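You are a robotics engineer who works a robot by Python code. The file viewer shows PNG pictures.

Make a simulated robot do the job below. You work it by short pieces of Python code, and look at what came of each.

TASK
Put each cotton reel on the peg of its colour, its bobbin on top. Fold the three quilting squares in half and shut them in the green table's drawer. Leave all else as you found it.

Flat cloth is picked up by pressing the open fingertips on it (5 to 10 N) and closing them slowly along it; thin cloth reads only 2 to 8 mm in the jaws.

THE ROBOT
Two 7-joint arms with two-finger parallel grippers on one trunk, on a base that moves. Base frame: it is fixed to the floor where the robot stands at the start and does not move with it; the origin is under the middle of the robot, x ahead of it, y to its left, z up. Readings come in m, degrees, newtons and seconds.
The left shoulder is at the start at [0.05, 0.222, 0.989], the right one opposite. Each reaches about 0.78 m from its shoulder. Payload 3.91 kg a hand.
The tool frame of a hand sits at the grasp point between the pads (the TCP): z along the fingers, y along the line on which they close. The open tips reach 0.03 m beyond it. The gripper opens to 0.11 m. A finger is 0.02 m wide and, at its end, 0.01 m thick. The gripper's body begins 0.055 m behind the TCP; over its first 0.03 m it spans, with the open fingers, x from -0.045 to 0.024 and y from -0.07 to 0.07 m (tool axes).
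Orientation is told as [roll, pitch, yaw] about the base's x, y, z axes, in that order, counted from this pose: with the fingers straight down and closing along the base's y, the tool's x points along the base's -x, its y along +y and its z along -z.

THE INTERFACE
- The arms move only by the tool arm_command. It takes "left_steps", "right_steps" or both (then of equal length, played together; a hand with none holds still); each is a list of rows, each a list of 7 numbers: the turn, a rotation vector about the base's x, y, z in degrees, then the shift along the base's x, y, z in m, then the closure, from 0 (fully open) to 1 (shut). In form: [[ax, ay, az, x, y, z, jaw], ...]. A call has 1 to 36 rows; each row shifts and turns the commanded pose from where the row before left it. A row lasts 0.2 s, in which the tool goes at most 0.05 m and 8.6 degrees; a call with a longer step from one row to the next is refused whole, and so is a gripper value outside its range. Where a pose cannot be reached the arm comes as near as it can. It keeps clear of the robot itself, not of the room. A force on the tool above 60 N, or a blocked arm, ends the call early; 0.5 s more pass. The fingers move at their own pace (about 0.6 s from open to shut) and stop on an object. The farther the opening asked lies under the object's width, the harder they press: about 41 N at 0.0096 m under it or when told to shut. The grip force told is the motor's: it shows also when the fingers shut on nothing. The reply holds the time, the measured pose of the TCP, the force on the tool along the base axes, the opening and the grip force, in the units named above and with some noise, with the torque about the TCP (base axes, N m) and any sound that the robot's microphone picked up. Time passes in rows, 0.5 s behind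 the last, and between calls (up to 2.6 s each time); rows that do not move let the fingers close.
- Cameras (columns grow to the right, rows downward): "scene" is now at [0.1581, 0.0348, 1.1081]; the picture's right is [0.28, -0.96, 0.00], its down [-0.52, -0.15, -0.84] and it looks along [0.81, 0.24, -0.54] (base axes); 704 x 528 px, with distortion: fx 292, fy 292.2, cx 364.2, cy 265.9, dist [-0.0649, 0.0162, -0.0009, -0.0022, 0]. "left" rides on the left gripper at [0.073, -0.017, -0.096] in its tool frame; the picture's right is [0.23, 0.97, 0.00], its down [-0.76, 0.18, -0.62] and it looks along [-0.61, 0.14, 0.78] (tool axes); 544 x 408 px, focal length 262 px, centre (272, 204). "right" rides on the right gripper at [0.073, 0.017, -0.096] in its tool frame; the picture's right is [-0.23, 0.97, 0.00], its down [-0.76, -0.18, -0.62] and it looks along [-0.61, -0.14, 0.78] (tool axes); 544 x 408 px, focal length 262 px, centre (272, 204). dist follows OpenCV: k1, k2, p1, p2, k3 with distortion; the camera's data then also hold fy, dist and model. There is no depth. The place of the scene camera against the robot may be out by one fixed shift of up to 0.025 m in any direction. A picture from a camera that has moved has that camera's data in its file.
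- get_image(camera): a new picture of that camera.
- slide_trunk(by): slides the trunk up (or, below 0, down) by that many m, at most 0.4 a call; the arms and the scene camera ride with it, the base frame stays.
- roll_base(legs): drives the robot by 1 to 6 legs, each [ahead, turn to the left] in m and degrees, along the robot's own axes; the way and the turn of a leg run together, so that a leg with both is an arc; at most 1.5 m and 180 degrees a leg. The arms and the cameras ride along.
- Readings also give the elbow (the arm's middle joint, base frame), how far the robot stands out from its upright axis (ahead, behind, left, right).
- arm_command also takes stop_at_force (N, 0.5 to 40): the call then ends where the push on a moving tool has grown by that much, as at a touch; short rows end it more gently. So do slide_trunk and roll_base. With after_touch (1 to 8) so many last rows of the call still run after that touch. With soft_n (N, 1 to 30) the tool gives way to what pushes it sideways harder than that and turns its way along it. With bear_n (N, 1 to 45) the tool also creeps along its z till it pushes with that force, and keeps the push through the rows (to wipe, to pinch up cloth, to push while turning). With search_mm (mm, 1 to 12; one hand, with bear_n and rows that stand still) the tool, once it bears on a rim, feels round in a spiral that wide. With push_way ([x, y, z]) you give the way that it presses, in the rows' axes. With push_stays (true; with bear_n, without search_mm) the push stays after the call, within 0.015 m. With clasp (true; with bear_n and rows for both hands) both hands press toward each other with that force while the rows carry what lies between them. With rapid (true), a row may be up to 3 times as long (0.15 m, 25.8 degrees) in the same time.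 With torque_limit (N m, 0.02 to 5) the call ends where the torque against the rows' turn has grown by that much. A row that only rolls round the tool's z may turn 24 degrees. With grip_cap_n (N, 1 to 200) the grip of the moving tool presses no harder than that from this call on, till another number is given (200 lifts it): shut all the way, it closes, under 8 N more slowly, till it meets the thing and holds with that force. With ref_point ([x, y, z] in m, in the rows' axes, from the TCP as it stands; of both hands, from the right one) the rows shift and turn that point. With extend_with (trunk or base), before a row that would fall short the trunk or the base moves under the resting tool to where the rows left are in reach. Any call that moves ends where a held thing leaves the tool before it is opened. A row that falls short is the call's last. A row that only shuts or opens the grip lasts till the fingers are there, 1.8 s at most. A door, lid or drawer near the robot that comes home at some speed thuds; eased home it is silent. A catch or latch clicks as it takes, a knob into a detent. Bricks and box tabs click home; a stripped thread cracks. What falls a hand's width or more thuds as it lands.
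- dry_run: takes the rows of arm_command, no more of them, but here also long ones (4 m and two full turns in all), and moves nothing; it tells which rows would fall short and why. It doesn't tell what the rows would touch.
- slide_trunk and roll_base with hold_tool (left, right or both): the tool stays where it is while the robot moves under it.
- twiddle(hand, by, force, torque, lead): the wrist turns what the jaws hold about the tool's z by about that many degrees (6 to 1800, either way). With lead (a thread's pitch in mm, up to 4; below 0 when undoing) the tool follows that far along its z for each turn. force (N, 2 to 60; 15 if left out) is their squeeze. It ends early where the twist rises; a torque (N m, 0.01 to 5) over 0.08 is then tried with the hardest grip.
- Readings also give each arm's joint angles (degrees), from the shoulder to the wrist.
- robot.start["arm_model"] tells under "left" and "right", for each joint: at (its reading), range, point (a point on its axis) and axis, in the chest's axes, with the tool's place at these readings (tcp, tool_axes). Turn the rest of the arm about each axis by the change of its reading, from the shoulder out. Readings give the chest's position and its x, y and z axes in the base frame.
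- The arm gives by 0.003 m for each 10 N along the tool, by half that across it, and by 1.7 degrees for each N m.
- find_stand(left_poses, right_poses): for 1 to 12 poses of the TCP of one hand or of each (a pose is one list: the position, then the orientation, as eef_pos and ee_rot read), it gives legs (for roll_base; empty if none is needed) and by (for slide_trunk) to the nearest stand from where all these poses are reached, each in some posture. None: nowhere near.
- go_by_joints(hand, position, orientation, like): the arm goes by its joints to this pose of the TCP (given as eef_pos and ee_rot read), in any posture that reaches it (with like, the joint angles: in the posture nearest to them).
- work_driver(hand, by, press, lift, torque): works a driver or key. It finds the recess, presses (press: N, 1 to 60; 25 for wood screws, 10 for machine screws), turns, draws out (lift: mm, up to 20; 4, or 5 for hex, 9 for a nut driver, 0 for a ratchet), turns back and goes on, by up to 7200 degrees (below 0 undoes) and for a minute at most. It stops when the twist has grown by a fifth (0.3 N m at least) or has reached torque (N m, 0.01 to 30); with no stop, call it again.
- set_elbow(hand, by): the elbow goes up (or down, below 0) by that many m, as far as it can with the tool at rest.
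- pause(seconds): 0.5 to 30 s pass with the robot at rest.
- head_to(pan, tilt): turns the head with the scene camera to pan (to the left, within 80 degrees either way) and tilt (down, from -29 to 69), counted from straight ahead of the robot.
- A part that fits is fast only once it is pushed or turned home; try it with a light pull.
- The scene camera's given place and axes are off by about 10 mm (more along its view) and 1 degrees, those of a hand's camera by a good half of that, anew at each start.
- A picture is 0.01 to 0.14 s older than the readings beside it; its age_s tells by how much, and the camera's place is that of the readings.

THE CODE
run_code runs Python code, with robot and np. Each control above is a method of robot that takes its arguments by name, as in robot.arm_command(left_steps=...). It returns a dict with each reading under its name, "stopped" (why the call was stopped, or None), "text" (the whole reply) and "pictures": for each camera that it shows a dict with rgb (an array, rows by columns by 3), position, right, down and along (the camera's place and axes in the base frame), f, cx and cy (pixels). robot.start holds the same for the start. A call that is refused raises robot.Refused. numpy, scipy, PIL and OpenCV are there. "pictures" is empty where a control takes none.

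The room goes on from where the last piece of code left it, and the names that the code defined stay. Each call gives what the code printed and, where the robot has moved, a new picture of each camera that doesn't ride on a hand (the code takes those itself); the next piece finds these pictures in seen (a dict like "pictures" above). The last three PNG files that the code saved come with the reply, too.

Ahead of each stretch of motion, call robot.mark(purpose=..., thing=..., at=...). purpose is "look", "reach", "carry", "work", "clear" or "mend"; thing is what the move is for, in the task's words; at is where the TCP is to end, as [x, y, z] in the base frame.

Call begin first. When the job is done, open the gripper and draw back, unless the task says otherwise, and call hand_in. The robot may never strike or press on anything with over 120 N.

Request:
begin()

```text
The code runs in /workdir/runs/start0.
t: 0.0
left_eef_pos: [0.3481, 0.2044, 0.9525]
left_ee_rot: [0.0, 0.0, 0.1]
left_ft_force: [0.0, 0.0, 0.0]
left_ft_torque: [0.0, 0.0, 0.0]
left_gripper_width: 0.1101
left_finger_force: 0.0
left_joint angles: [118.6, 54.5, -91.5, 118.0, 115.2, -101.2, 65.8]
left_elbow: [0.216, 0.453, 1.079]
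right_eef_pos: [0.3962, -0.0782, 0.9959]
right_ee_rot: [0.0, 0.0, -0.1]
right_ft_force: [0.0, 0.0, 0.0]
right_ft_torque: [0.0, 0.0, 0.0]
right_gripper_width: 0.1101
right_finger_force: 0.0
right_joint angles: [123.2, 26.7, -94.6, 95.4, -59.4, 97.6, -110.4]
right_elbow: [0.281, -0.338, 1.138]
trunk travel left (down, up): [-0.231, 0.252]
robot x, y, heading: [-0.0015, 0.0001, 0.3]
stands out: [0.44, 0.29, 0.51, 0.4]
chest position: [0.0, -0.0, 0.9885]
chest axes: [[1.0, 0.0, 0.0], [0.0, 1.0, 0.0], [0.0, 0.0, 1.0]]
head pan, tilt: [16.4, 32.6]
at 0 s; pictures: scene
```

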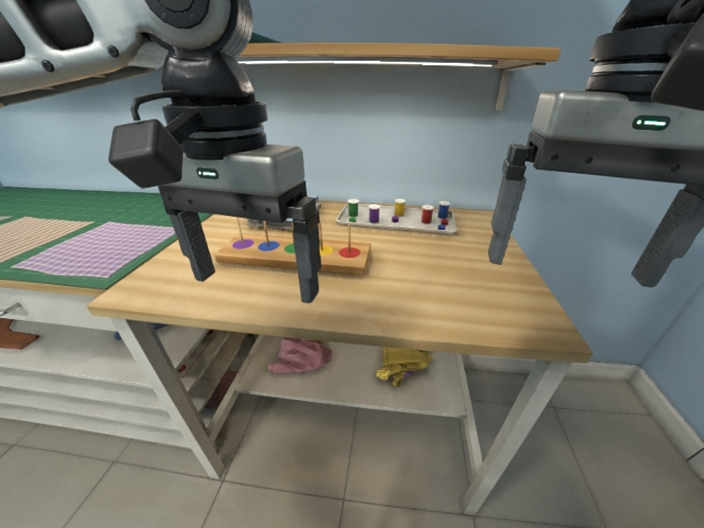

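```python
import numpy as np, cv2, json
from PIL import Image
print(robot.start.keys())
for k,v in robot.start.items():
    if k not in ('pictures','text'): print(k, v)
print({k:(v if k!='rgb' else v.shape) for k,v in robot.start['pictures']['scene'].items()})
r=robot.get_image(camera='left'); print(type(r), r.keys())
print([m for m in dir(robot) if not m.startswith('_')])
```

```text
dict_keys(['stopped', 'text', 't', 'left_eef_pos', 'left_ee_rot', 'left_ft_force', 'left_ft_torque', 'left_gripper_width', 'left_finger_force', 'left_joint angles', 'left_elbow', 'right_eef_pos', 'right_ee_rot', 'right_ft_force', 'right_ft_torque', 'right_gripper_width', 'right_finger_force', 'right_joint angles', 'right_elbow', 'trunk travel left (down, up)', 'robot x, y, heading', 'stands out', 'chest position', 'chest axes', 'head pan, tilt', 'pictures', 'arm_model'])
stopped None
t 0.0
left_eef_pos [0.3481, 0.2044, 0.9525]
left_ee_rot [0.0, 0.0, 0.1]
left_ft_force [0.0, 0.0, 0.0]
left_ft_torque [0.0, 0.0, 0.0]
left_gripper_width 0.1101
left_finger_force 0.0
left_joint angles [118.6, 54.5, -91.5, 118.0, 115.2, -101.2, 65.8]
left_elbow [0.216, 0.453, 1.079]
right_eef_pos [0.3962, -0.0782, 0.9959]
right_ee_rot [0.0, 0.0, -0.1]
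right_ft_force [0.0, 0.0, 0.0]
right_ft_torque [0.0, 0.0, 0.0]
right_gripper_width 0.1101
right_finger_force 0.0
right_joint angles [123.2, 26.7, -94.6, 95.4, -59.4, 97.6, -110.4]
right_elbow [0.281, -0.338, 1.138]
trunk travel left (down, up) [-0.231, 0.252]
robot x, y, heading [-0.0015, 0.0001, 0.3]
stands out [0.44, 0.29, 0.51, 0.4]
chest position [0.0, -0.0, 0.9885]
chest axes [[1.0, 0.0, 0.0], [0.0, 1.0, 0.0], [0.0, 0.0, 1.0]]
head pan, tilt [16.4, 32.6]
arm_model {'left': {'at': [118.6, 54.53, -91.53, 117.98, 115.18, -101.15, 65.79], 'range': [[-66.0, 170.0], [-23.0, 147.0], [-147.0, 147.0], [2.0, 144.0], [-164.0, 164.0], [-115.0, 115.0], [-172.0, 172.0]], 'point': [[0.05, 0.1578, 0.0], [0.05, 0.2222, 0.0], [0.0955, 0.295, 0.0248], [0.2162, 0.453, 0.09], [0.2692, 0.3795, 0.1161], [0.3482, 0.2044, 0.154], [0.3482, 0.2044, 0.099]], 'axis': [[0.0, -1.0, 0.0], [-0.4787, 0.0, 0.878], [-0.5094, -0.8144, -0.2778], [0.4594, 0.0155, -0.8881], [-0.4035, 0.8944, -0.1931], [-0.9116, -0.4112, 0.0004], [0.0005, -0.0001, 1.0]], 'slides': [False, False, False, False, False, False, False], 'tcp': [0.3481, 0.2044, -0.036], 'tool_axes': [[-1.0, -0.0012, 0.0005], [-0.0012, 1.0, 0.0001], [-0.0005, 0.0001, -1.0]]}, 'right': {'at': [123.22, 26.73, -94.58, 95.38, -59.41, 97.61, -110.42], 'range': [[-66.0, 170.0], [-23.0, 147.0], [-147.0, 147.0], [2.0, 144.0], [-164.0, 164.0], [-115.0, 115.0], [-172.0, 172.0]], 'point': [[0.05, -0.1578, 0.0], [0.05, -0.2222, 0.0], [0.1167, -0.2624, 0.0437], [0.2807, -0.3383, 0.1492], [0.3284, -0.26, 0.1715], [0.3963, -0.0782, 0.1974], [0.3963, -0.0782, 0.1424]], 'axis': [[0.0, -1.0, 0.0], [0.5479, 0.0, -0.8366], [0.7471, -0.4498, 0.4893], [-0.5161, 0.0713, 0.8536], [0.3469, 0.9285, 0.1322], [-0.9368, 0.3499, 0.0006], [-0.0007, 0.0, -1.0]], 'slides': [False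, False, False, False, False, False, False], 'tcp': [0.3962, -0.0782, 0.0074], 'tool_axes': [[-1.0, 0.0011, 0.0007], [0.0011, 1.0, 0.0], [-0.0007, 0.0, -1.0]]}}
{'position': array([0.1581, 0.0348, 1.1081]), 'right': array([ 0.2825, -0.9593,  0.    ]), 'down': array([-0.5163, -0.152 , -0.8428]), 'along': array([ 0.8085,  0.2381, -0.5382]), 'f': 292.0, 'cx': 364.2, 'cy': 265.9, 'fy': 292.2, 'dist': array([-0.0649,  0.0162, -0.0009, -0.0022,  0.    ]), 'model': 'radial', 'age_s': 0.016, 'rgb': (528, 704, 3)}
<class 'dict'> dict_keys(['stopped', 'text', 'taken', 'pictures'])
['Refused', 'start']
at 0 s; pictures: none, as the robot has not moved
```

```python
import os
from scipy.spatial.transform import Rotation as Rot
def pic(cam):
    r=robot.get_image(camera=cam); return r['pictures'][cam]
def save(p,name,scale=1,crop=None):
    im=p['rgb'] if isinstance(p,dict) else p
    if crop is not None:
        x0,y0,x1,y1=crop; im=im[y0:y1,x0:x1]
    if scale!=1: im=cv2.resize(im,None,fx=scale,fy=scale,interpolation=cv2.INTER_CUBIC)
    Image.fromarray(im).save(name)
def Kmat(p): return np.array([[p['f'],0,p['cx']],[0,p.get('fy',p['f']),p['cy']],[0,0,1.]])
def ray(p,u,v):
    d=p.get('dist')
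    if d is None: d=np.zeros(5)
    n=cv2.undistortPointsIter(np.array([[[u,v]]],float),Kmat(p),np.array(d,float),None,None,(cv2.TERM_CRITERIA_COUNT|cv2.TERM_CRITERIA_EPS,50,1e-9))[0,0]
    w=n[0]*np.array(p['right'])+n[1]*np.array(p['down'])+np.array(p['along'])
    return np.array(p['position'],float),w/np.linalg.norm(w)
def onz(p,u,v,z):
    o,w=ray(p,u,v); return o+w*(z-o[2])/w[2]
def proj(p,P):
    P=np.atleast_2d(np.array(P,float))
    R=np.array([p['right'],p['down'],p['along']]); c=(P-np.array(p['position']))@R.T
    d=p.get('dist')
    if d is None: d=np.zeros(5)
    uv,_=cv2.projectPoints(c,np.zeros(3),np.zeros(3),Kmat(p),np.array(d,float))
    return uv[:,0,:]
def tri(obs):
    A=np.zeros((3,3));b=np.zeros(3);rs=[]
    for p,u,v in obs:
        o,w=ray(p,u,v);M=np.eye(3)-np.outer(w,w);A+=M;b+=M@o;rs.append((o,M))
    X=np.linalg.solve(A,b)
    return X,[float(np.linalg.norm(M@(X-o))) for o,M in rs]
np.set_printoptions(precision=4,suppress=True,linewidth=160)
L0=pic('left');R0=pic('right');S0=pic('scene')
print({k:v for k,v in L0.items() if k!='rgb'})
save(L0,'l0.png',2);save(R0,'r0.png',2);save(S0,'s0.png',4,(190,170,490,300))
```

```text
{'position': array([0.2753, 0.1874, 1.0483]), 'right': array([-0.228 ,  0.9737,  0.0001]), 'down': array([0.7621, 0.1784, 0.6223]), 'along': array([ 0.606 ,  0.1419, -0.7828]), 'f': 261.5, 'cx': 272.0, 'cy': 204.0, 'age_s': 0.016}
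at 0 s; pictures: l0.png, r0.png, s0.png
```

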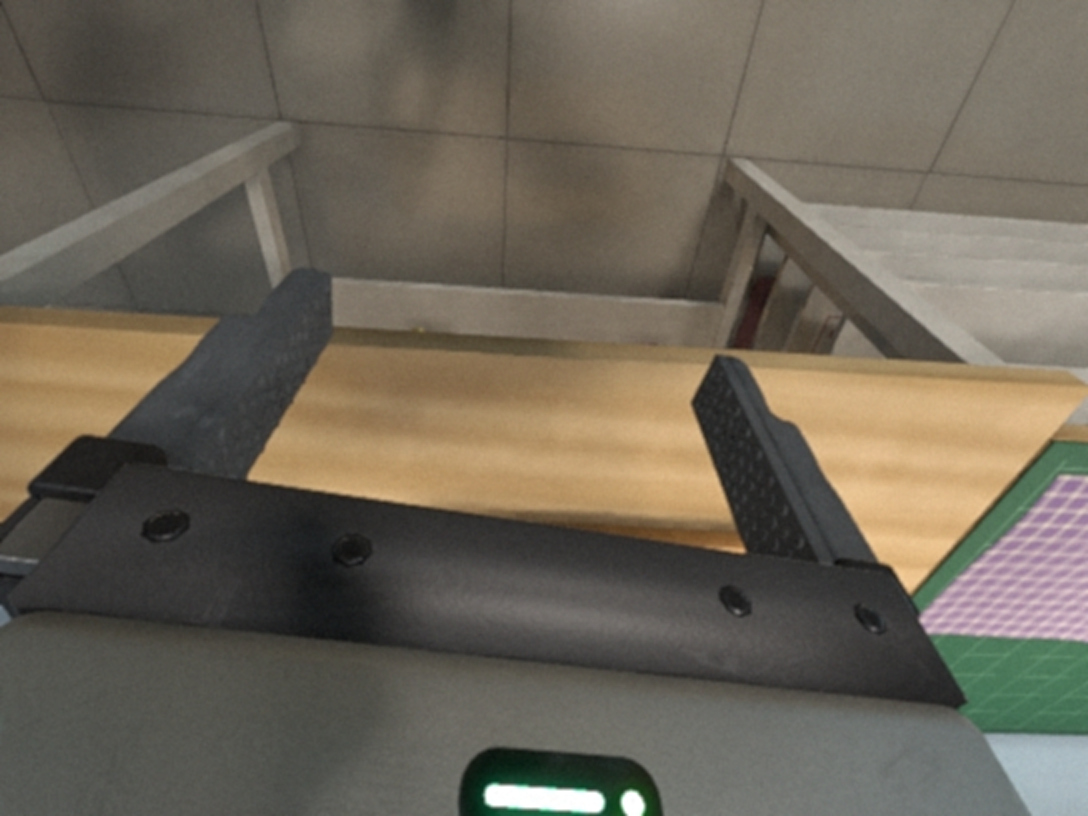

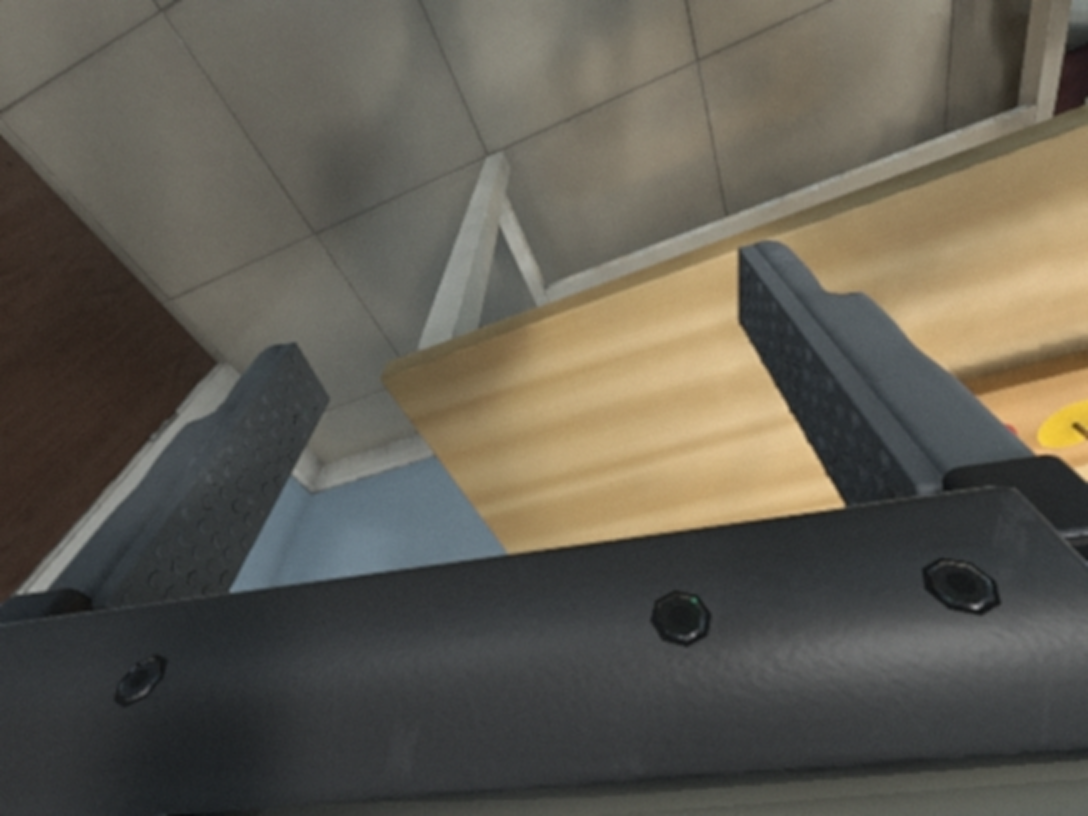

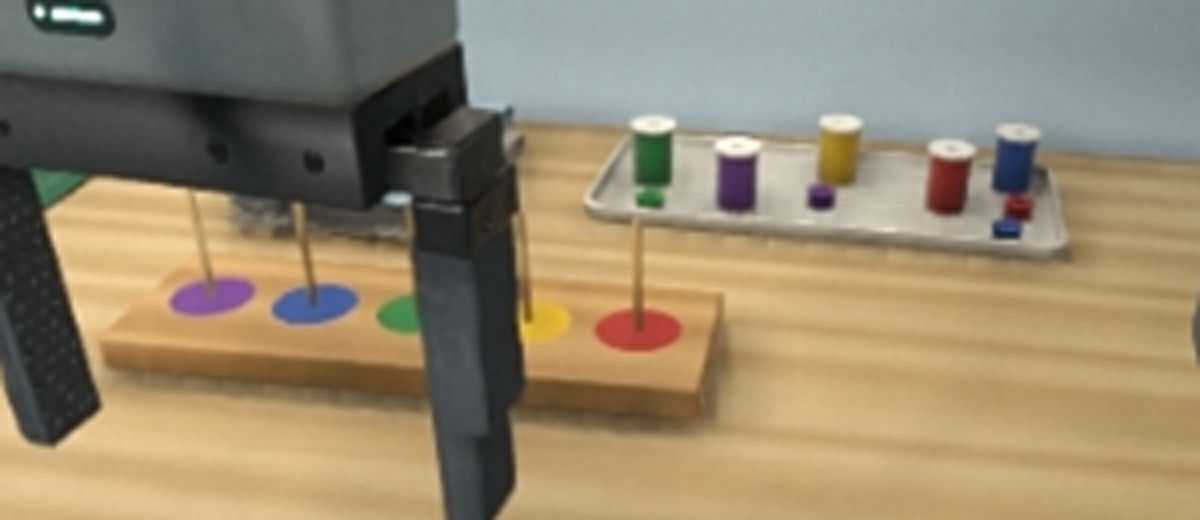

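```python
save(S0,'a.png',4,(60,260,200,360));save(S0,'b.png',4,(520,300,640,400));save(S0,'c.png',4,(0,170,240,360))
print(tri([(S0,592,351.5),(R0,383/2,380/2)]))
print(tri([(S0,88,307),(L0,544,192)]))
```

```text
(array([ 0.5101, -0.213 ,  0.7886]), [0.009364009125539842, 0.009364009125539884])
(array([0.3682, 0.5442, 0.8073]), [0.013081499596547962, 0.013081499596547886])
at 0 s; pictures: a.png, b.png, c.png
```

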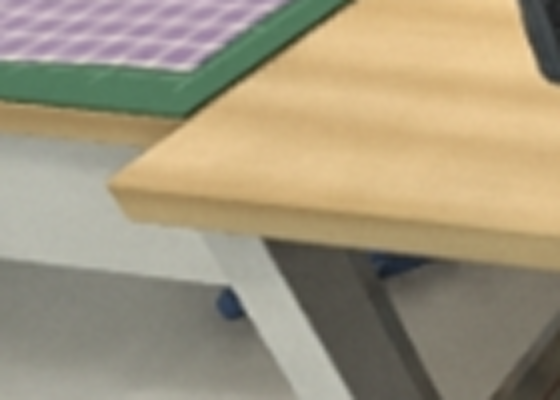

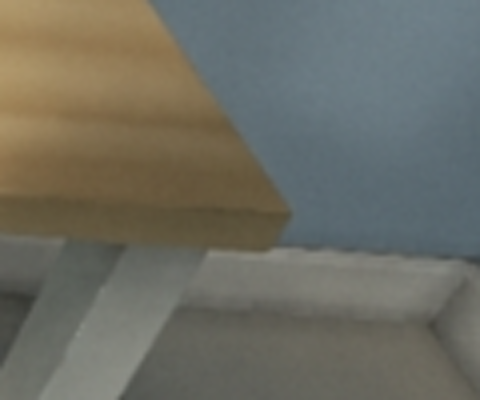

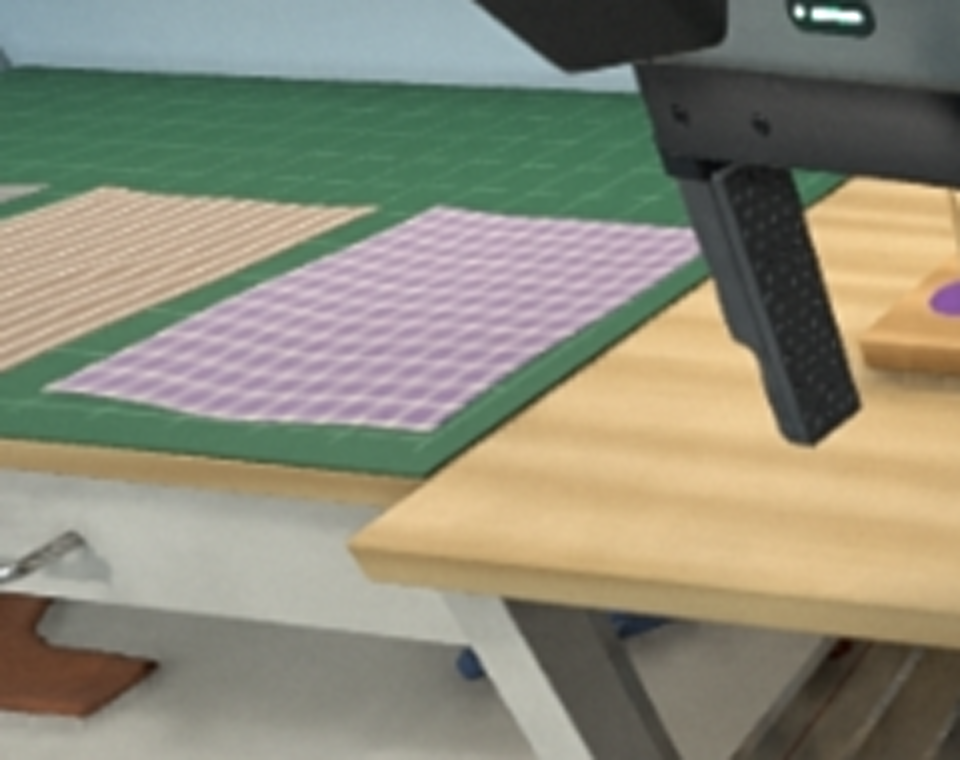

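```python
def Rtool(rpy):
    R0_=np.diag([-1.,1,-1])
    return Rot.from_euler('xyz',rpy,degrees=True).as_matrix()@R0_
def tippts(pos,rpy,w):
    R=Rtool(rpy);out=[]
    for s in(-1,1):
        for x in(-.01,.01):
            for y in (0,0.01):
                out.append(np.array(pos)+R@np.array([x,s*(w/2+y),0.03]))
    return np.array(out)
def draw(p,P,name,scale=4,crop=None,col=(255,0,0)):
    im=p['rgb'];x0=y0=0
    if crop is not None:
        x0,y0,x1,y1=crop;im=im[y0:y1,x0:x1]
    im=cv2.resize(im,None,fx=scale,fy=scale,interpolation=cv2.INTER_CUBIC).copy()
    for u,v in proj(p,P):
        cv2.circle(im,(int(round((u-x0+.5)*scale-.5)),int(round((v-y0+.5)*scale-.5))),2,col,-1)
    Image.fromarray(im).save(name)
st=robot.start
P=np.vstack([tippts(st['left_eef_pos'],st['left_ee_rot'],.11),tippts(st['right_eef_pos'],st['right_ee_rot'],.11)])
draw(S0,P,'a.png',5,(170,230,340,320));draw(S0,P,'b.png',5,(470,220,704,320))
print(proj(S0,P))
for z in(.75,.78):
    print(z)
    for n,(u,v) in dict(cl=(88,307),cr=(592,353),red=(349.5,252.5),purple=(243,244),trayL=(337,221),trayR=(456,232),wall=(485,210),gcorner=(106,289)).items(): print(n,onz(S0,u,v,z))
print(onz(S0,215,478,0),onz(S0,470,513,0), onz(S0,635,380,0))
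```

```text
[[310.3195 301.8867]
 [319.6152 303.7394]
 [301.2116 314.9759]
 [310.9607 317.0615]
 [218.6398 283.2831]
 [211.2099 281.7513]
 [205.787  294.0953]
 [198.1119 292.3829]
 [633.7162 285.9189]
 [646.6582 287.8209]
 [645.2278 300.1924]
 [659.2043 302.3304]
 [501.25   266.409 ]
 [489.9705 264.757 ]
 [503.5117 278.4373]
 [491.5003 276.595 ]]
0.75
cl [0.4027 0.6629 0.75  ]
cr [ 0.5504 -0.2307  0.75  ]
red [0.7444 0.2451 0.75  ]
purple [0.7083 0.5261 0.75  ]
trayL [0.9133 0.3424 0.75  ]
trayR [ 0.9387 -0.0047  0.75  ]
wall [ 1.1399 -0.0948  0.75  ]
gcorner [0.456  0.6864 0.75  ]
0.78
cl [0.3822 0.6103 0.78  ]
cr [ 0.5175 -0.2084  0.78  ]
red [0.6953 0.2275 0.78  ]
purple [0.6623 0.4849 0.78  ]
trayL [0.8501 0.3166 0.78  ]
trayR [ 0.8733 -0.0014  0.78  ]
wall [ 1.0576 -0.084   0.78  ]
gcorner [0.4311 0.6318 0.78  ]
[0.4086 0.6301 0.    ] [ 0.5507 -0.1932  0.    ] [ 1.2465 -0.9283  0.    ]
at 0 s; pictures: a.png, b.png
```

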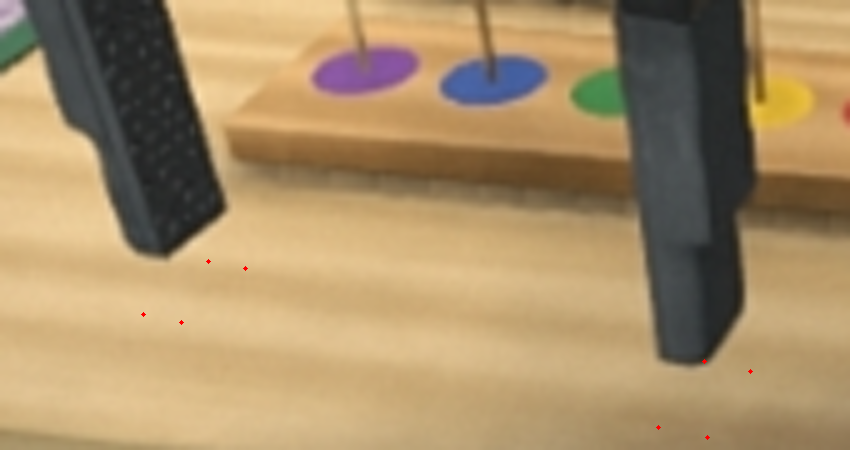

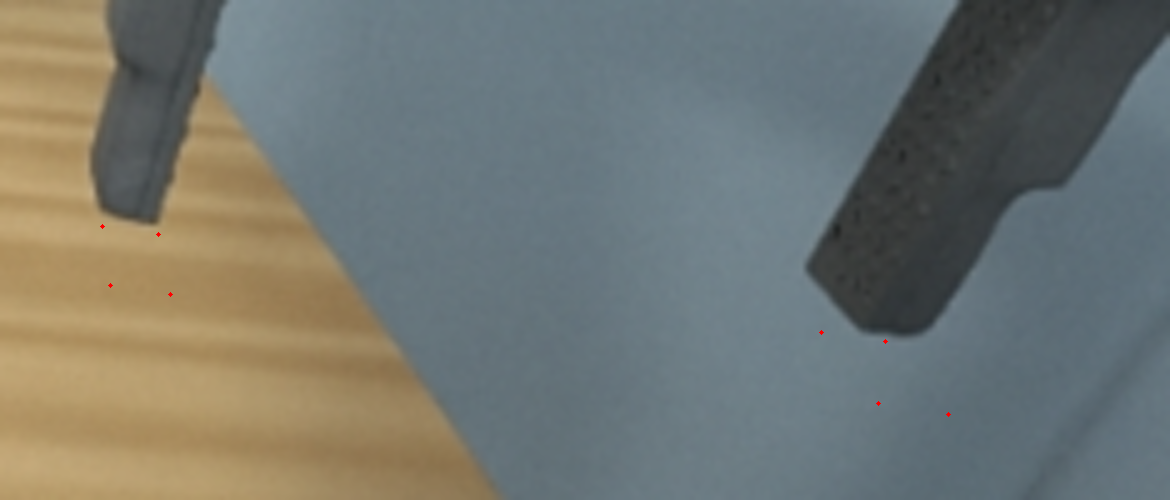

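```python
PL=tippts(st['left_eef_pos'],st['left_ee_rot'],.1101);PR=tippts(st['right_eef_pos'],st['right_ee_rot'],.1101)
print(proj(L0,PL));print(proj(R0,PR))
def gam(p,g=0.6):
    q=dict(p);q['rgb']=(255*(p['rgb']/255.)**g).astype(np.uint8);return q
draw(gam(L0),PL,'a.png',4,(110,110,420,240));draw(gam(R0),PR,'b.png',4,(110,100,420,230))
```

```text
[[169.9193 164.0487]
 [150.9558 160.3892]
 [169.5064 129.962 ]
 [148.7667 125.5907]
 [356.4706 200.0486]
 [371.6257 202.9732]
 [371.5204 172.5406]
 [387.7731 175.9662]]
[[188.2304 198.9095]
 [173.0861 201.8455]
 [173.2342 171.3318]
 [156.9946 174.771 ]
 [374.7267 162.7539]
 [393.6928 159.077 ]
 [375.1762 128.5642]
 [395.9179 124.1715]]
at 0 s; pictures: a.png, b.png
```

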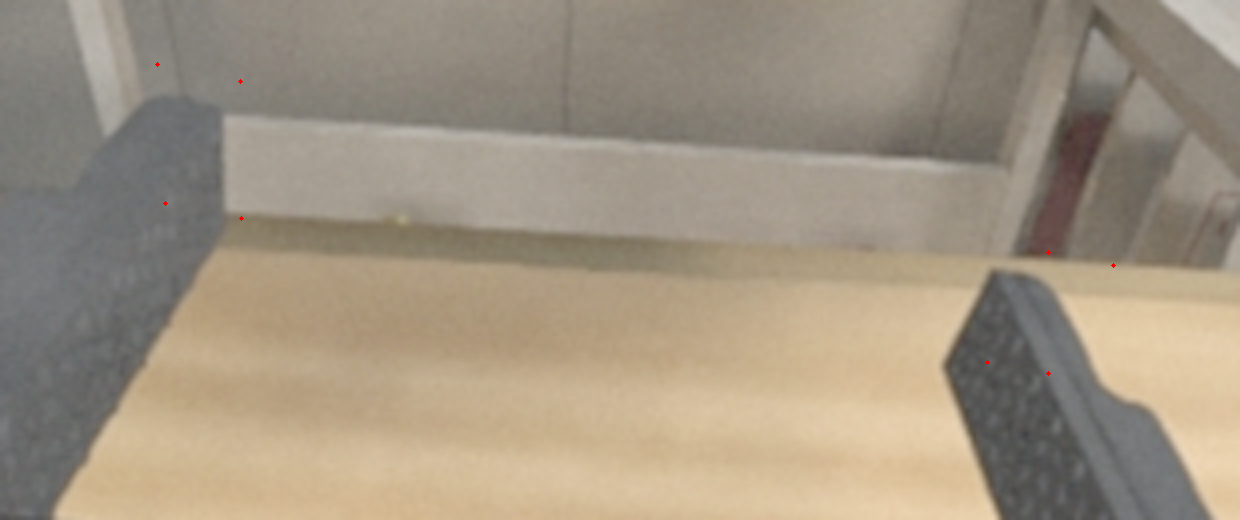

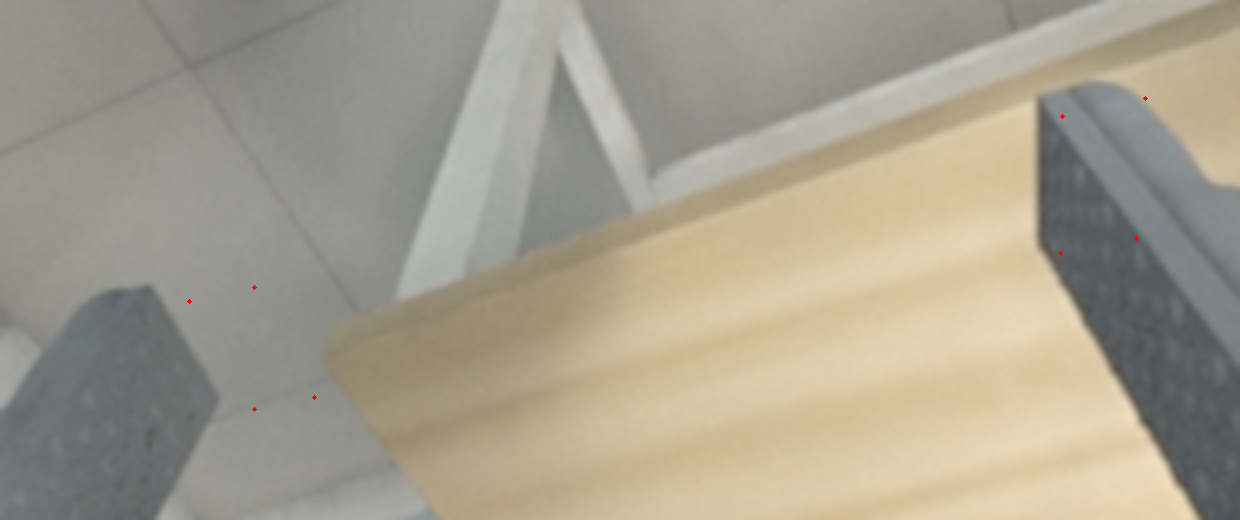

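```python
robot.mark(purpose="look",thing="room for the base at the wooden table",at=[0.3962,-0.0782,0.9959])
r=robot.head_to(pan=10,tilt=69)
print(r['text'])
S1=pic('scene'); print({k:v for k,v in S1.items() if k!='rgb'})
```

```text
t: 1.4
left_eef_pos: [0.3481, 0.2044, 0.9525]
left_ee_rot: [0.0, 0.0, 0.1]
left_ft_force: [0.0, 0.0, 0.1]
left_ft_torque: [0.0, 0.0, -0.01]
left_gripper_width: 0.1101
left_finger_force: 0.1
left_joint angles: [118.6, 54.5, -91.5, 118.0, 115.2, -101.2, 65.8]
left_elbow: [0.216, 0.453, 1.079]
right_eef_pos: [0.3962, -0.0782, 0.9959]
right_ee_rot: [0.0, 0.0, -0.1]
right_ft_force: [0.0, 0.0, 0.0]
right_ft_torque: [0.0, 0.0, 0.0]
right_gripper_width: 0.1101
right_finger_force: 0.0
right_joint angles: [123.2, 26.7, -94.6, 95.4, -59.4, 97.6, -110.4]
right_elbow: [0.281, -0.338, 1.138]
trunk travel left (down, up): [-0.231, 0.252]
robot x, y, heading: [-0.0015, 0.0001, 0.3]
stands out: [0.44, 0.29, 0.51, 0.4]
chest position: [0.0, -0.0, 0.9885]
chest axes: [[1.0, 0.0, 0.0], [0.0, 1.0, 0.0], [0.0, 0.0, 1.0]]
head pan, tilt: [10.1, 68.7]
{'position': array([0.1094, 0.0124, 1.0449]), 'right': array([ 0.175 , -0.9846,  0.    ]), 'down': array([-0.9172, -0.163 , -0.3634]), 'along': array([ 0.3578,  0.0636, -0.9316]), 'f': 292.0, 'cx': 364.2, 'cy': 265.9, 'fy': 292.2, 'dist': array([-0.0649,  0.0162, -0.0009, -0.0022,  0.    ]), 'model': 'radial', 'age_s': 0.036}
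at 1 s; pictures: scene
```

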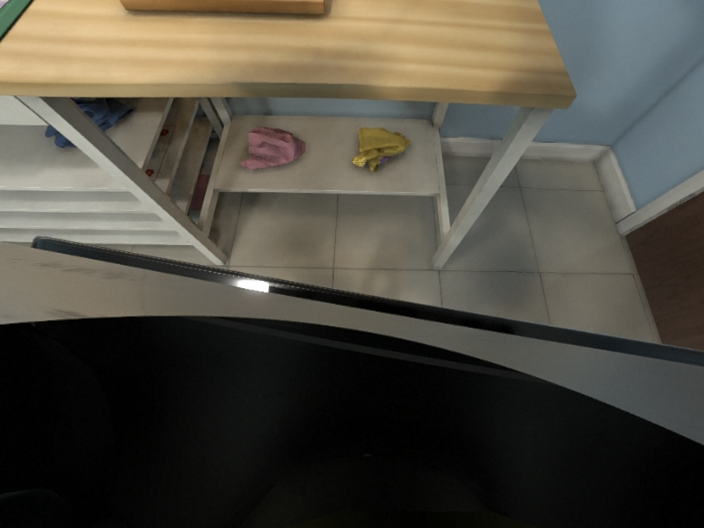

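```python
state=dict(r)
def upd(r):
    global state
    state=dict(r); return r
def pose(h): return np.array(state[h+'_eef_pos']),Rtool(state[h+'_ee_rot'])
def rpy_of(R): return Rot.from_matrix(R@np.diag([-1.,1,-1])).as_euler('xyz',degrees=True)
jaw={'left':0.0,'right':0.0}
def J(w): return float(np.clip(1-w/0.11,0,1))
def path_rows(p0,R0_,wps,j0,vmax=0.04,amax=7.5,n=None,ease=True):
    """wps: list of (pos,R,jaw); smooth polyline with rounded speed profile"""
    P=[np.array(p0,float)];Rs=[R0_];Js=[j0]
    for p,R,j in wps:
        P.append(P[-1] if p is None else np.array(p,float));Rs.append(Rs[-1] if R is None else R);Js.append(Js[-1] if j is None else j)
    rv=[Rot.from_matrix(Rs[i+1]@Rs[i].T).as_rotvec() for i in range(len(P)-1)]
    cost=np.array([max(np.linalg.norm(P[i+1]-P[i])/vmax,np.degrees(np.linalg.norm(rv[i]))/amax,1e-3) for i in range(len(P)-1)])
    cum=np.r_[0,np.cumsum(cost)]
    if n is None: n=max(1,int(np.ceil(cum[-1]+(1.3 if ease and cum[-1]>1.5 else 0))))
    w=np.ones(n)
    if ease and n>=3: w[0]=.55;w[-1]=.4
    if ease and n>=6: w[-2]=.8
    s=np.r_[0,np.cumsum(w)]/w.sum()*cum[-1]
    rows=[];pp,RR=P[0],Rs[0]
    for x in s[1:]:
        i=min(np.searchsorted(cum,x-1e-9)-1,len(cost)-1);i=max(i,0);f=(x-cum[i])/cost[i]
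        p=P[i]+(P[i+1]-P[i])*f;R=Rot.from_rotvec(rv[i]*f).as_matrix()@Rs[i];j=Js[i]+(Js[i+1]-Js[i])*f
        rows.append([*map(float,np.degrees(Rot.from_matrix(R@RR.T).as_rotvec())),*map(float,p-pp),float(np.clip(j,0,1))]);pp,RR=p,R
    return rows
def brief(r,hs=('left','right')):
    print('t',r['t'],'stopped',r['stopped'])
    for h in hs: print(h,r[h+'_eef_pos'],r[h+'_ee_rot'],'F',r[h+'_ft_force'],'w',r[h+'_gripper_width'],r[h+'_finger_force'],'q',r[h+'_joint angles'],'el',r[h+'_elbow'])
    known=('t:','left_','right_','trunk travel','robot x','stands out','chest ','head pan')
    for l in r['text'].split('\n'):
        if not l.startswith(known): print('  >',l)
def go(h,wps,dry=False,vmax=0.04,amax=7.5,n=None,ease=True,tail=0,quiet=False,**kw):
    p,R=pose(h);rows=path_rows(p,R,wps,jaw[h],vmax,amax,n,ease)
    rows+= [[0,0,0,0,0,0,rows[-1][6]]]*tail
    if dry:
        r=robot.dry_run(**{h+'_steps':rows});print(len(rows),r['text']);return r
    r=upd(robot.arm_command(**{h+'_steps':rows},**kw));jaw[h]=rows[-1][6]
    if not quiet: brief(r,(h,))
    return r
def Rz(a): return Rot.from_euler('z',a,degrees=True).as_matrix()
def Ry(a): return Rot.from_euler('y',a,degrees=True).as_matrix()
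def Rx(a): return Rot.from_euler('x',a,degrees=True).as_matrix()
def Rw(yaw,tilt):
    "camera on the far/top side; fingers lean forward (toward yaw) by tilt"
    return Rz(yaw)@Ry(-tilt)@Rtool([0,0,180])
print(Rw(0,37))
wps=[([0.39,-0.12,1.0],Rtool([0,0,-90]),0.2),([0.39,-0.16,1.0],Rw(0,0),J(0.06))]
go('right',wps,dry=True,amax=8.3)
```

```text
[[ 0.7986 -0.      0.6018]
 [-0.     -1.      0.    ]
 [ 0.6018 -0.     -0.7986]]
23 every row is in reach
at 1 s; pictures: scene
```

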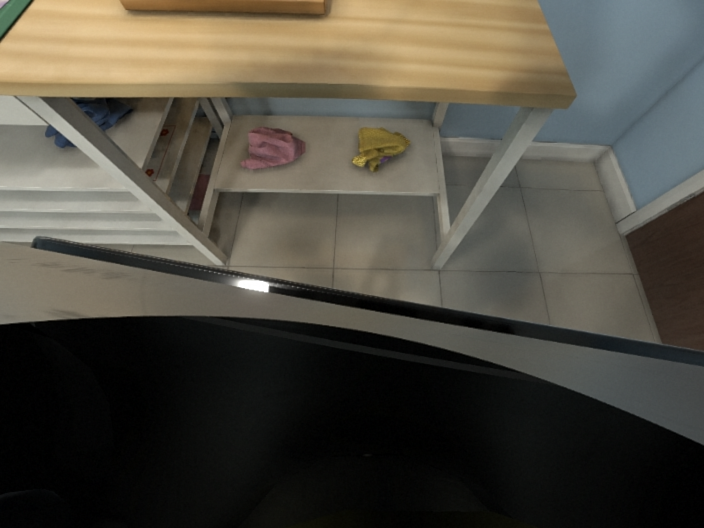

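```python
robot.mark(purpose="reach",thing="cotton reels",at=[0.39,-0.16,1.0])
r=go('right',wps,amax=8.3)
def snap(cam):
    p=pic(cam);p=dict(p);p['cam']=cam;p['state']={k:v for k,v in state.items() if k not in('pictures','text')};return p
R1=snap('right');save(gam(R1,.8),'a.png',2)
print(r['stands out'])
```

```text
t 6.3 stopped None
right [0.3898, -0.1598, 1.0001] [0.1, 0.1, -179.9] F [2.9, -1.3, -0.4] w 0.0614 0.0 q [146.1, 34.7, -123.6, 101.9, -46.8, 86.7, 52.0] el [0.201, -0.378, 1.193]
  > right joints allow a turn about the tool's z of: [130.0, -240.0]
[0.49, 0.29, 0.51, 0.45]
at 6 s; pictures: scene, a.png
```

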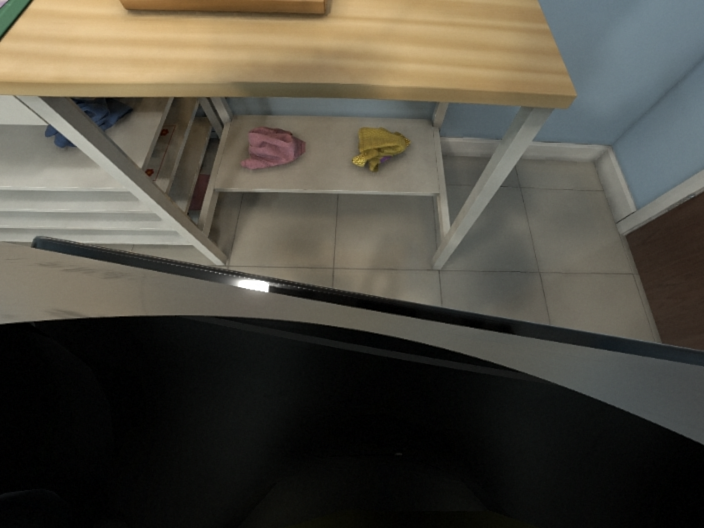

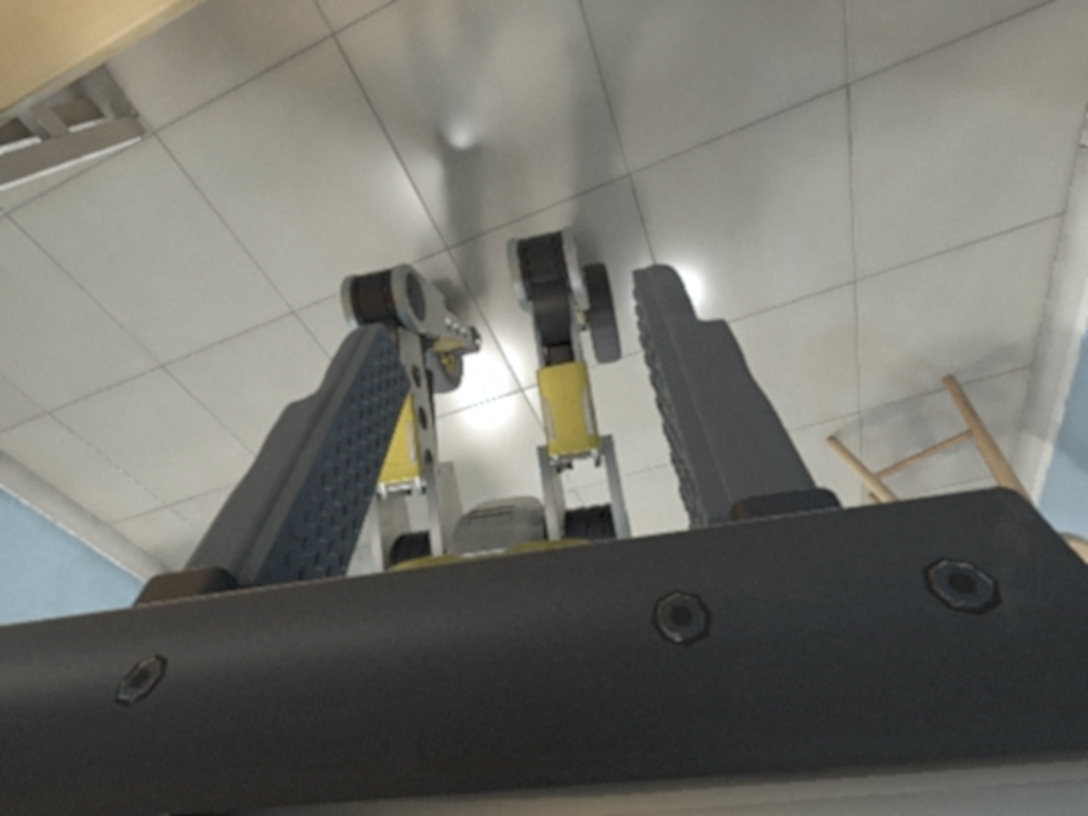

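```python
def ony(p,u,v,y):
    o,w=ray(p,u,v); return o+w*(y-o[1])/w[1]
for z in (0.1,0.2,0.3,0.4,0.5):
    print(z,'kneeL',onz(R1,190,134,z),'kneeR',onz(R1,271,117,z))
for z in (0.5,0.6,0.7,0.8,0.9):
    print(z,'hipL',onz(R1,205,268,z),'hipR',onz(R1,294,256,z),'yel',onz(R1,245,276,z),'pelv',onz(R1,250,250,z))
print('wheel',onz(R1,297,133,0.1),onz(R1,305,180,0.1))
print('legs',onz(S1,222,264,0),onz(S1,437,269,0),onz(R1,72,65,0))
for z in (.76,.78,.8): print(z,onz(S1,576,95,z),onz(S1,0,84,z),onz(S0,592,353,z))
print(tri([(S0,466,417),(S1,440,194)]),tri([(S0,237,392),(S1,216,190)]))
```

```text
0.1 kneeL [0.1159 0.239  0.1   ] kneeR [ 0.1095 -0.0931  0.1   ]
0.2 kneeL [0.1507 0.1973 0.2   ] kneeR [ 0.145  -0.1015  0.2   ]
0.3 kneeL [0.1855 0.1555 0.3   ] kneeR [ 0.1804 -0.1099  0.3   ]
0.4 kneeL [0.2203 0.1138 0.4   ] kneeR [ 0.2158 -0.1183  0.4   ]
0.5 kneeL [0.2551 0.072  0.5   ] kneeR [ 0.2512 -0.1268  0.5   ]
0.5 hipL [-0.2309  0.2307  0.5   ] hipR [-0.2392 -0.0937  0.5   ] yel [-0.309   0.1037  0.5   ] pelv [-0.1751  0.0459  0.5   ]
0.6 hipL [-0.1146  0.1624  0.6   ] hipR [-0.1216 -0.1076  0.6   ] yel [-0.1796  0.0567  0.6   ] pelv [-0.0682  0.0086  0.6   ]
0.7 hipL [0.0016 0.094  0.7   ] hipR [-0.004  -0.1216  0.7   ] yel [-0.0503  0.0096  0.7   ] pelv [ 0.0387 -0.0288  0.7   ]
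0.8 hipL [0.1178 0.0257 0.8   ] hipR [ 0.1137 -0.1356  0.8   ] yel [ 0.079  -0.0374  0.8   ] pelv [ 0.1456 -0.0662  0.8   ]
0.9 hipL [ 0.2341 -0.0426  0.9   ] hipR [ 0.2313 -0.1495  0.9   ] yel [ 0.2083 -0.0845  0.9   ] pelv [ 0.2525 -0.1035  0.9   ]
wheel [ 0.023  -0.1797  0.1   ] [-0.2062 -0.1775  0.1   ]
legs [0.4213 0.6305 0.    ] [ 0.5471 -0.1943  0.    ] [0.4355 0.5994 0.    ]
0.76 [ 0.534  -0.2249  0.76  ] [0.4102 0.6169 0.76  ] [ 0.5394 -0.2232  0.76  ]
0.78 [ 0.5042 -0.2083  0.78  ] [0.3891 0.5745 0.78  ] [ 0.5175 -0.2084  0.78  ]
0.8 [ 0.4744 -0.1916  0.8   ] [0.368 0.532 0.8  ] [ 0.4956 -0.1936  0.8   ]
(array([ 0.7497, -0.1416,  0.1908]), [0.0023571362109983383, 0.0023571362109983244]) (array([0.565 , 0.5652, 0.2963]), [0.0024828035656729933, 0.002482803565673071])
at 6 s; pictures: none, as the robot has not moved
```

```python
reel0={n:onz(S0,u,v,.762) for n,(u,v) in dict(green=(353,214.5),purple=(374,221),yellow=(399.5,214.5),red=(426.5,221.5),blue=(443.5,216.5)).items()}
peg0={n:onz(S0,u,v,.78) for n,(u,v) in dict(purple=(243,244),blue=(268.5,246),green=(295,248),yellow=(322,250),red=(349.5,252.5)).items()}
print(reel0,peg0)
def rel(p,R,stand):
    x,y,h=stand; return Rz(-h)@(np.array(p)-[x,y,0]),Rz(-h)@R
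for stand in [(0.225,0.15,33.7)]:
    for nm,p,yaw in [('green',reel0['green']+[0,0,.04],15),('yellow',reel0['yellow']+[0,0,.04],9),('blue',reel0['blue']+[0,0,.04],9),('pp',peg0['purple']+[0,0,.04],20),('pr',peg0['red']+[0,0,.04],15),('pr',peg0['red']+[0,0,.15],15)]:
        pp,RR=rel(p,Rw(yaw,37),stand)
        p0,R0_=pose('right')
        row=[*np.degrees(Rot.from_matrix(RR@R0_.T).as_rotvec()),*(pp-p0),0.5]
        print(nm,pp,robot.dry_run(right_steps=[[float(x) for x in row]])['text'])
```

```text
{'green': array([0.9472, 0.3027, 0.762 ]), 'purple': array([0.9184, 0.229 , 0.762 ]), 'yellow': array([0.9879, 0.1667, 0.762 ]), 'red': array([0.9592, 0.0817, 0.762 ]), 'blue': array([1.0119, 0.0359, 0.762 ])} {'purple': array([0.6623, 0.4849, 0.78  ]), 'blue': array([0.6707, 0.4201, 0.78  ]), 'green': array([0.6795, 0.3553, 0.78  ]), 'yellow': array([0.6884, 0.2914, 0.78  ]), 'red': array([0.6953, 0.2275, 0.78  ])}
green [ 0.6856 -0.2737  0.802 ] every row is in reach
yellow [ 0.644  -0.4094  0.802 ] every row is in reach
blue [ 0.5914 -0.5315  0.802 ] every row is in reach
pp [0.5496 0.036  0.82  ] every row is in reach
pr [ 0.4343 -0.1965  0.82  ] every row is in reach
pr [ 0.4343 -0.1965  0.93  ] every row is in reach
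at 6 s; pictures: scene
```

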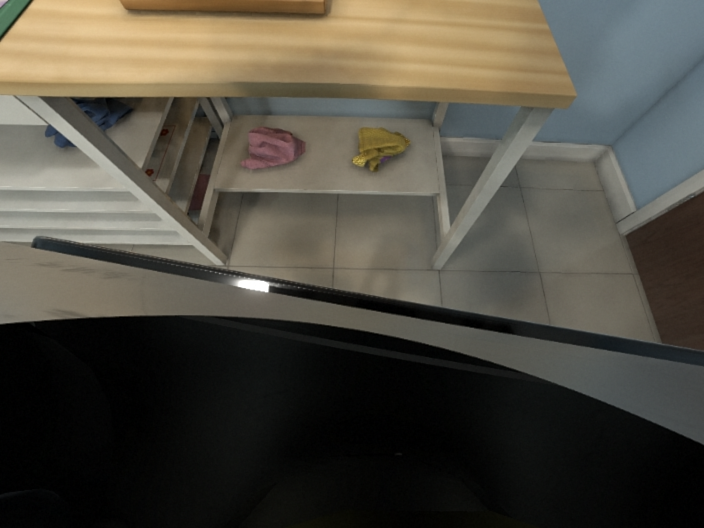

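```python
robot.mark(purpose="reach",thing="cotton reels",at=[0.65,0.235,1.0])
r=upd(robot.roll_base(legs=[[0,33.0],[0.28,0]]));brief(r);print(r['robot x, y, heading'],r['chest position'],r['chest axes'])
r=upd(robot.head_to(pan=-14,tilt=33))
S2=snap('scene');R2=snap('right');L2=snap('left')
save(S2,'a.png',2);save(R2,'b.png',2)
```

```text
t 9.9 stopped None
left [0.4136, 0.5114, 0.9525] [0.0, 0.0, 33.0] F [0.3, 0.3, -0.5] w 0.1101 0.1 q [118.6, 54.5, -91.4, 117.9, 115.2, -101.2, 65.8] el [0.168, 0.648, 1.078]
right [0.6465, 0.229, 1.0] [0.1, 0.1, -146.7] F [2.6, -1.1, 0.6] w 0.0614 0.0 q [146.1, 34.7, -123.5, 101.9, -46.8, 86.7, 51.9] el [0.607, -0.057, 1.193]
[0.2345, 0.1484, 33.0] [0.2326, 0.1506, 0.9881] [[0.839, 0.5441, 0.0001], [-0.5441, 0.839, 0.0], [-0.0001, -0.0001, 1.0]]
at 11 s; pictures: scene, a.png, b.png
```

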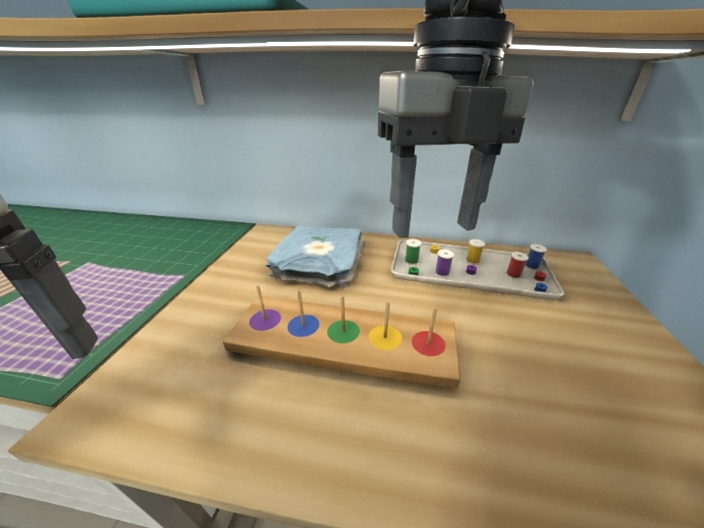

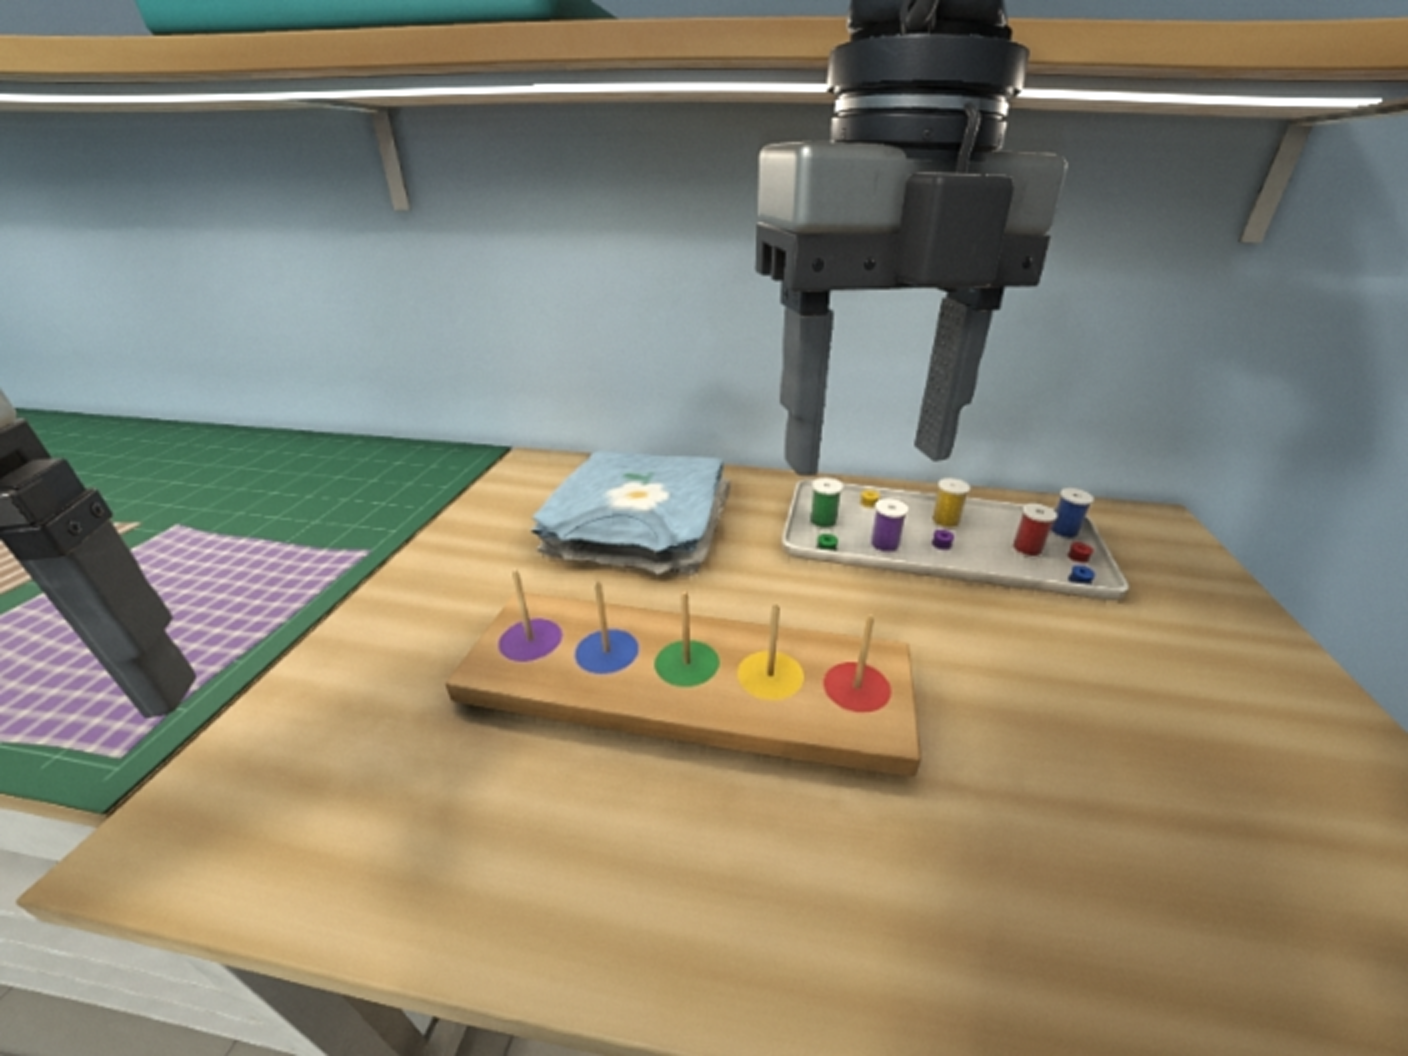

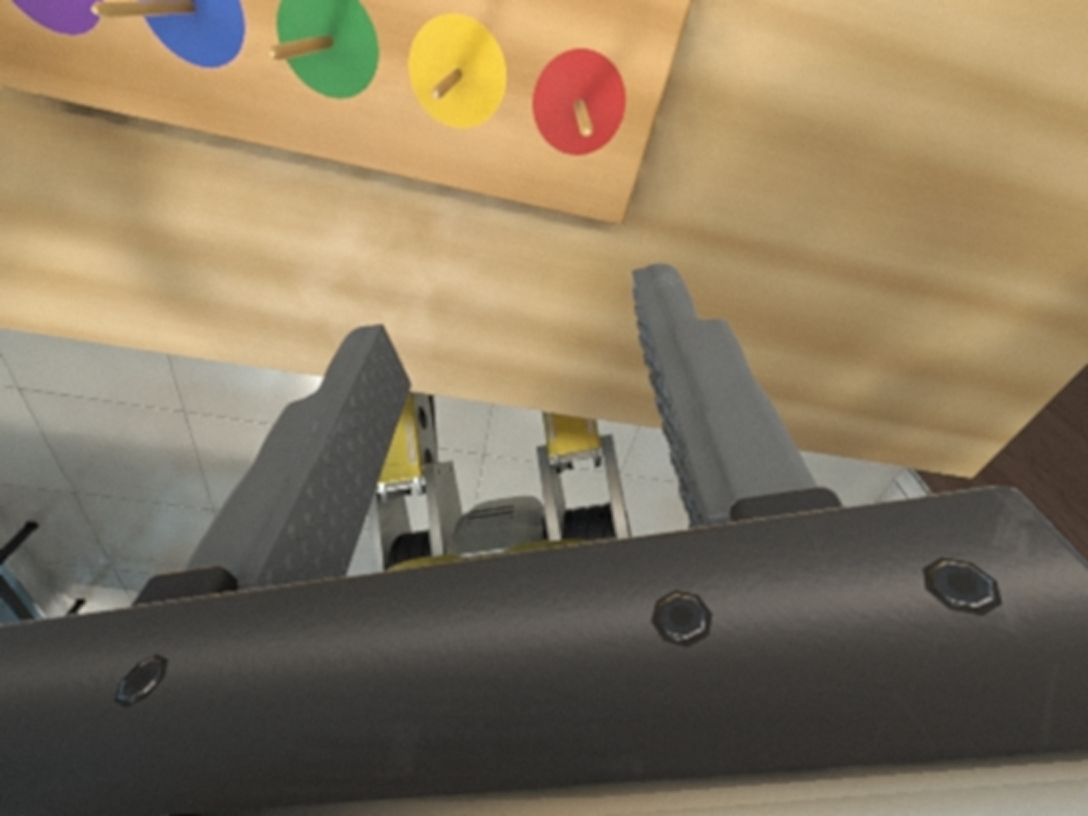

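```python
def grid(p,name,crop,scale,step=10,g=1.0,P=None):
    x0,y0,x1,y1=crop;im=(gam(p,g)['rgb'] if g!=1 else p['rgb'])[y0:y1,x0:x1]
    im=cv2.resize(im,None,fx=scale,fy=scale,interpolation=cv2.INTER_CUBIC).copy()
    for x in range((x0//step+1)*step,x1,step):
        X=int(round((x-x0+.5)*scale-.5));cv2.line(im,(X,0),(X,8),(255,255,0),1);cv2.putText(im,str(x),(X-12,20),0,.35,(255,255,0),1)
    for y in range((y0//step+1)*step,y1,step):
        Y=int(round((y-y0+.5)*scale-.5));cv2.line(im,(0,Y),(8,Y),(255,255,0),1);cv2.putText(im,str(y),(10,Y+4),0,.35,(255,255,0),1)
    if P is not None:
        for u,v in proj(p,P):
            if abs(u)<2000 and abs(v)<2000: cv2.circle(im,(int(round((u-x0+.5)*scale-.5)),int(round((v-y0+.5)*scale-.5))),2,(255,0,255),-1)
    Image.fromarray(im).save(name)
grid(S2,'a.png',(380,200,580,310),6);grid(S2,'b.png',(215,270,470,395),5);grid(R2,'c.png',(20,0,360,210),4,g=.8)
```

```text
at 11 s; pictures: a.png, b.png, c.png
```

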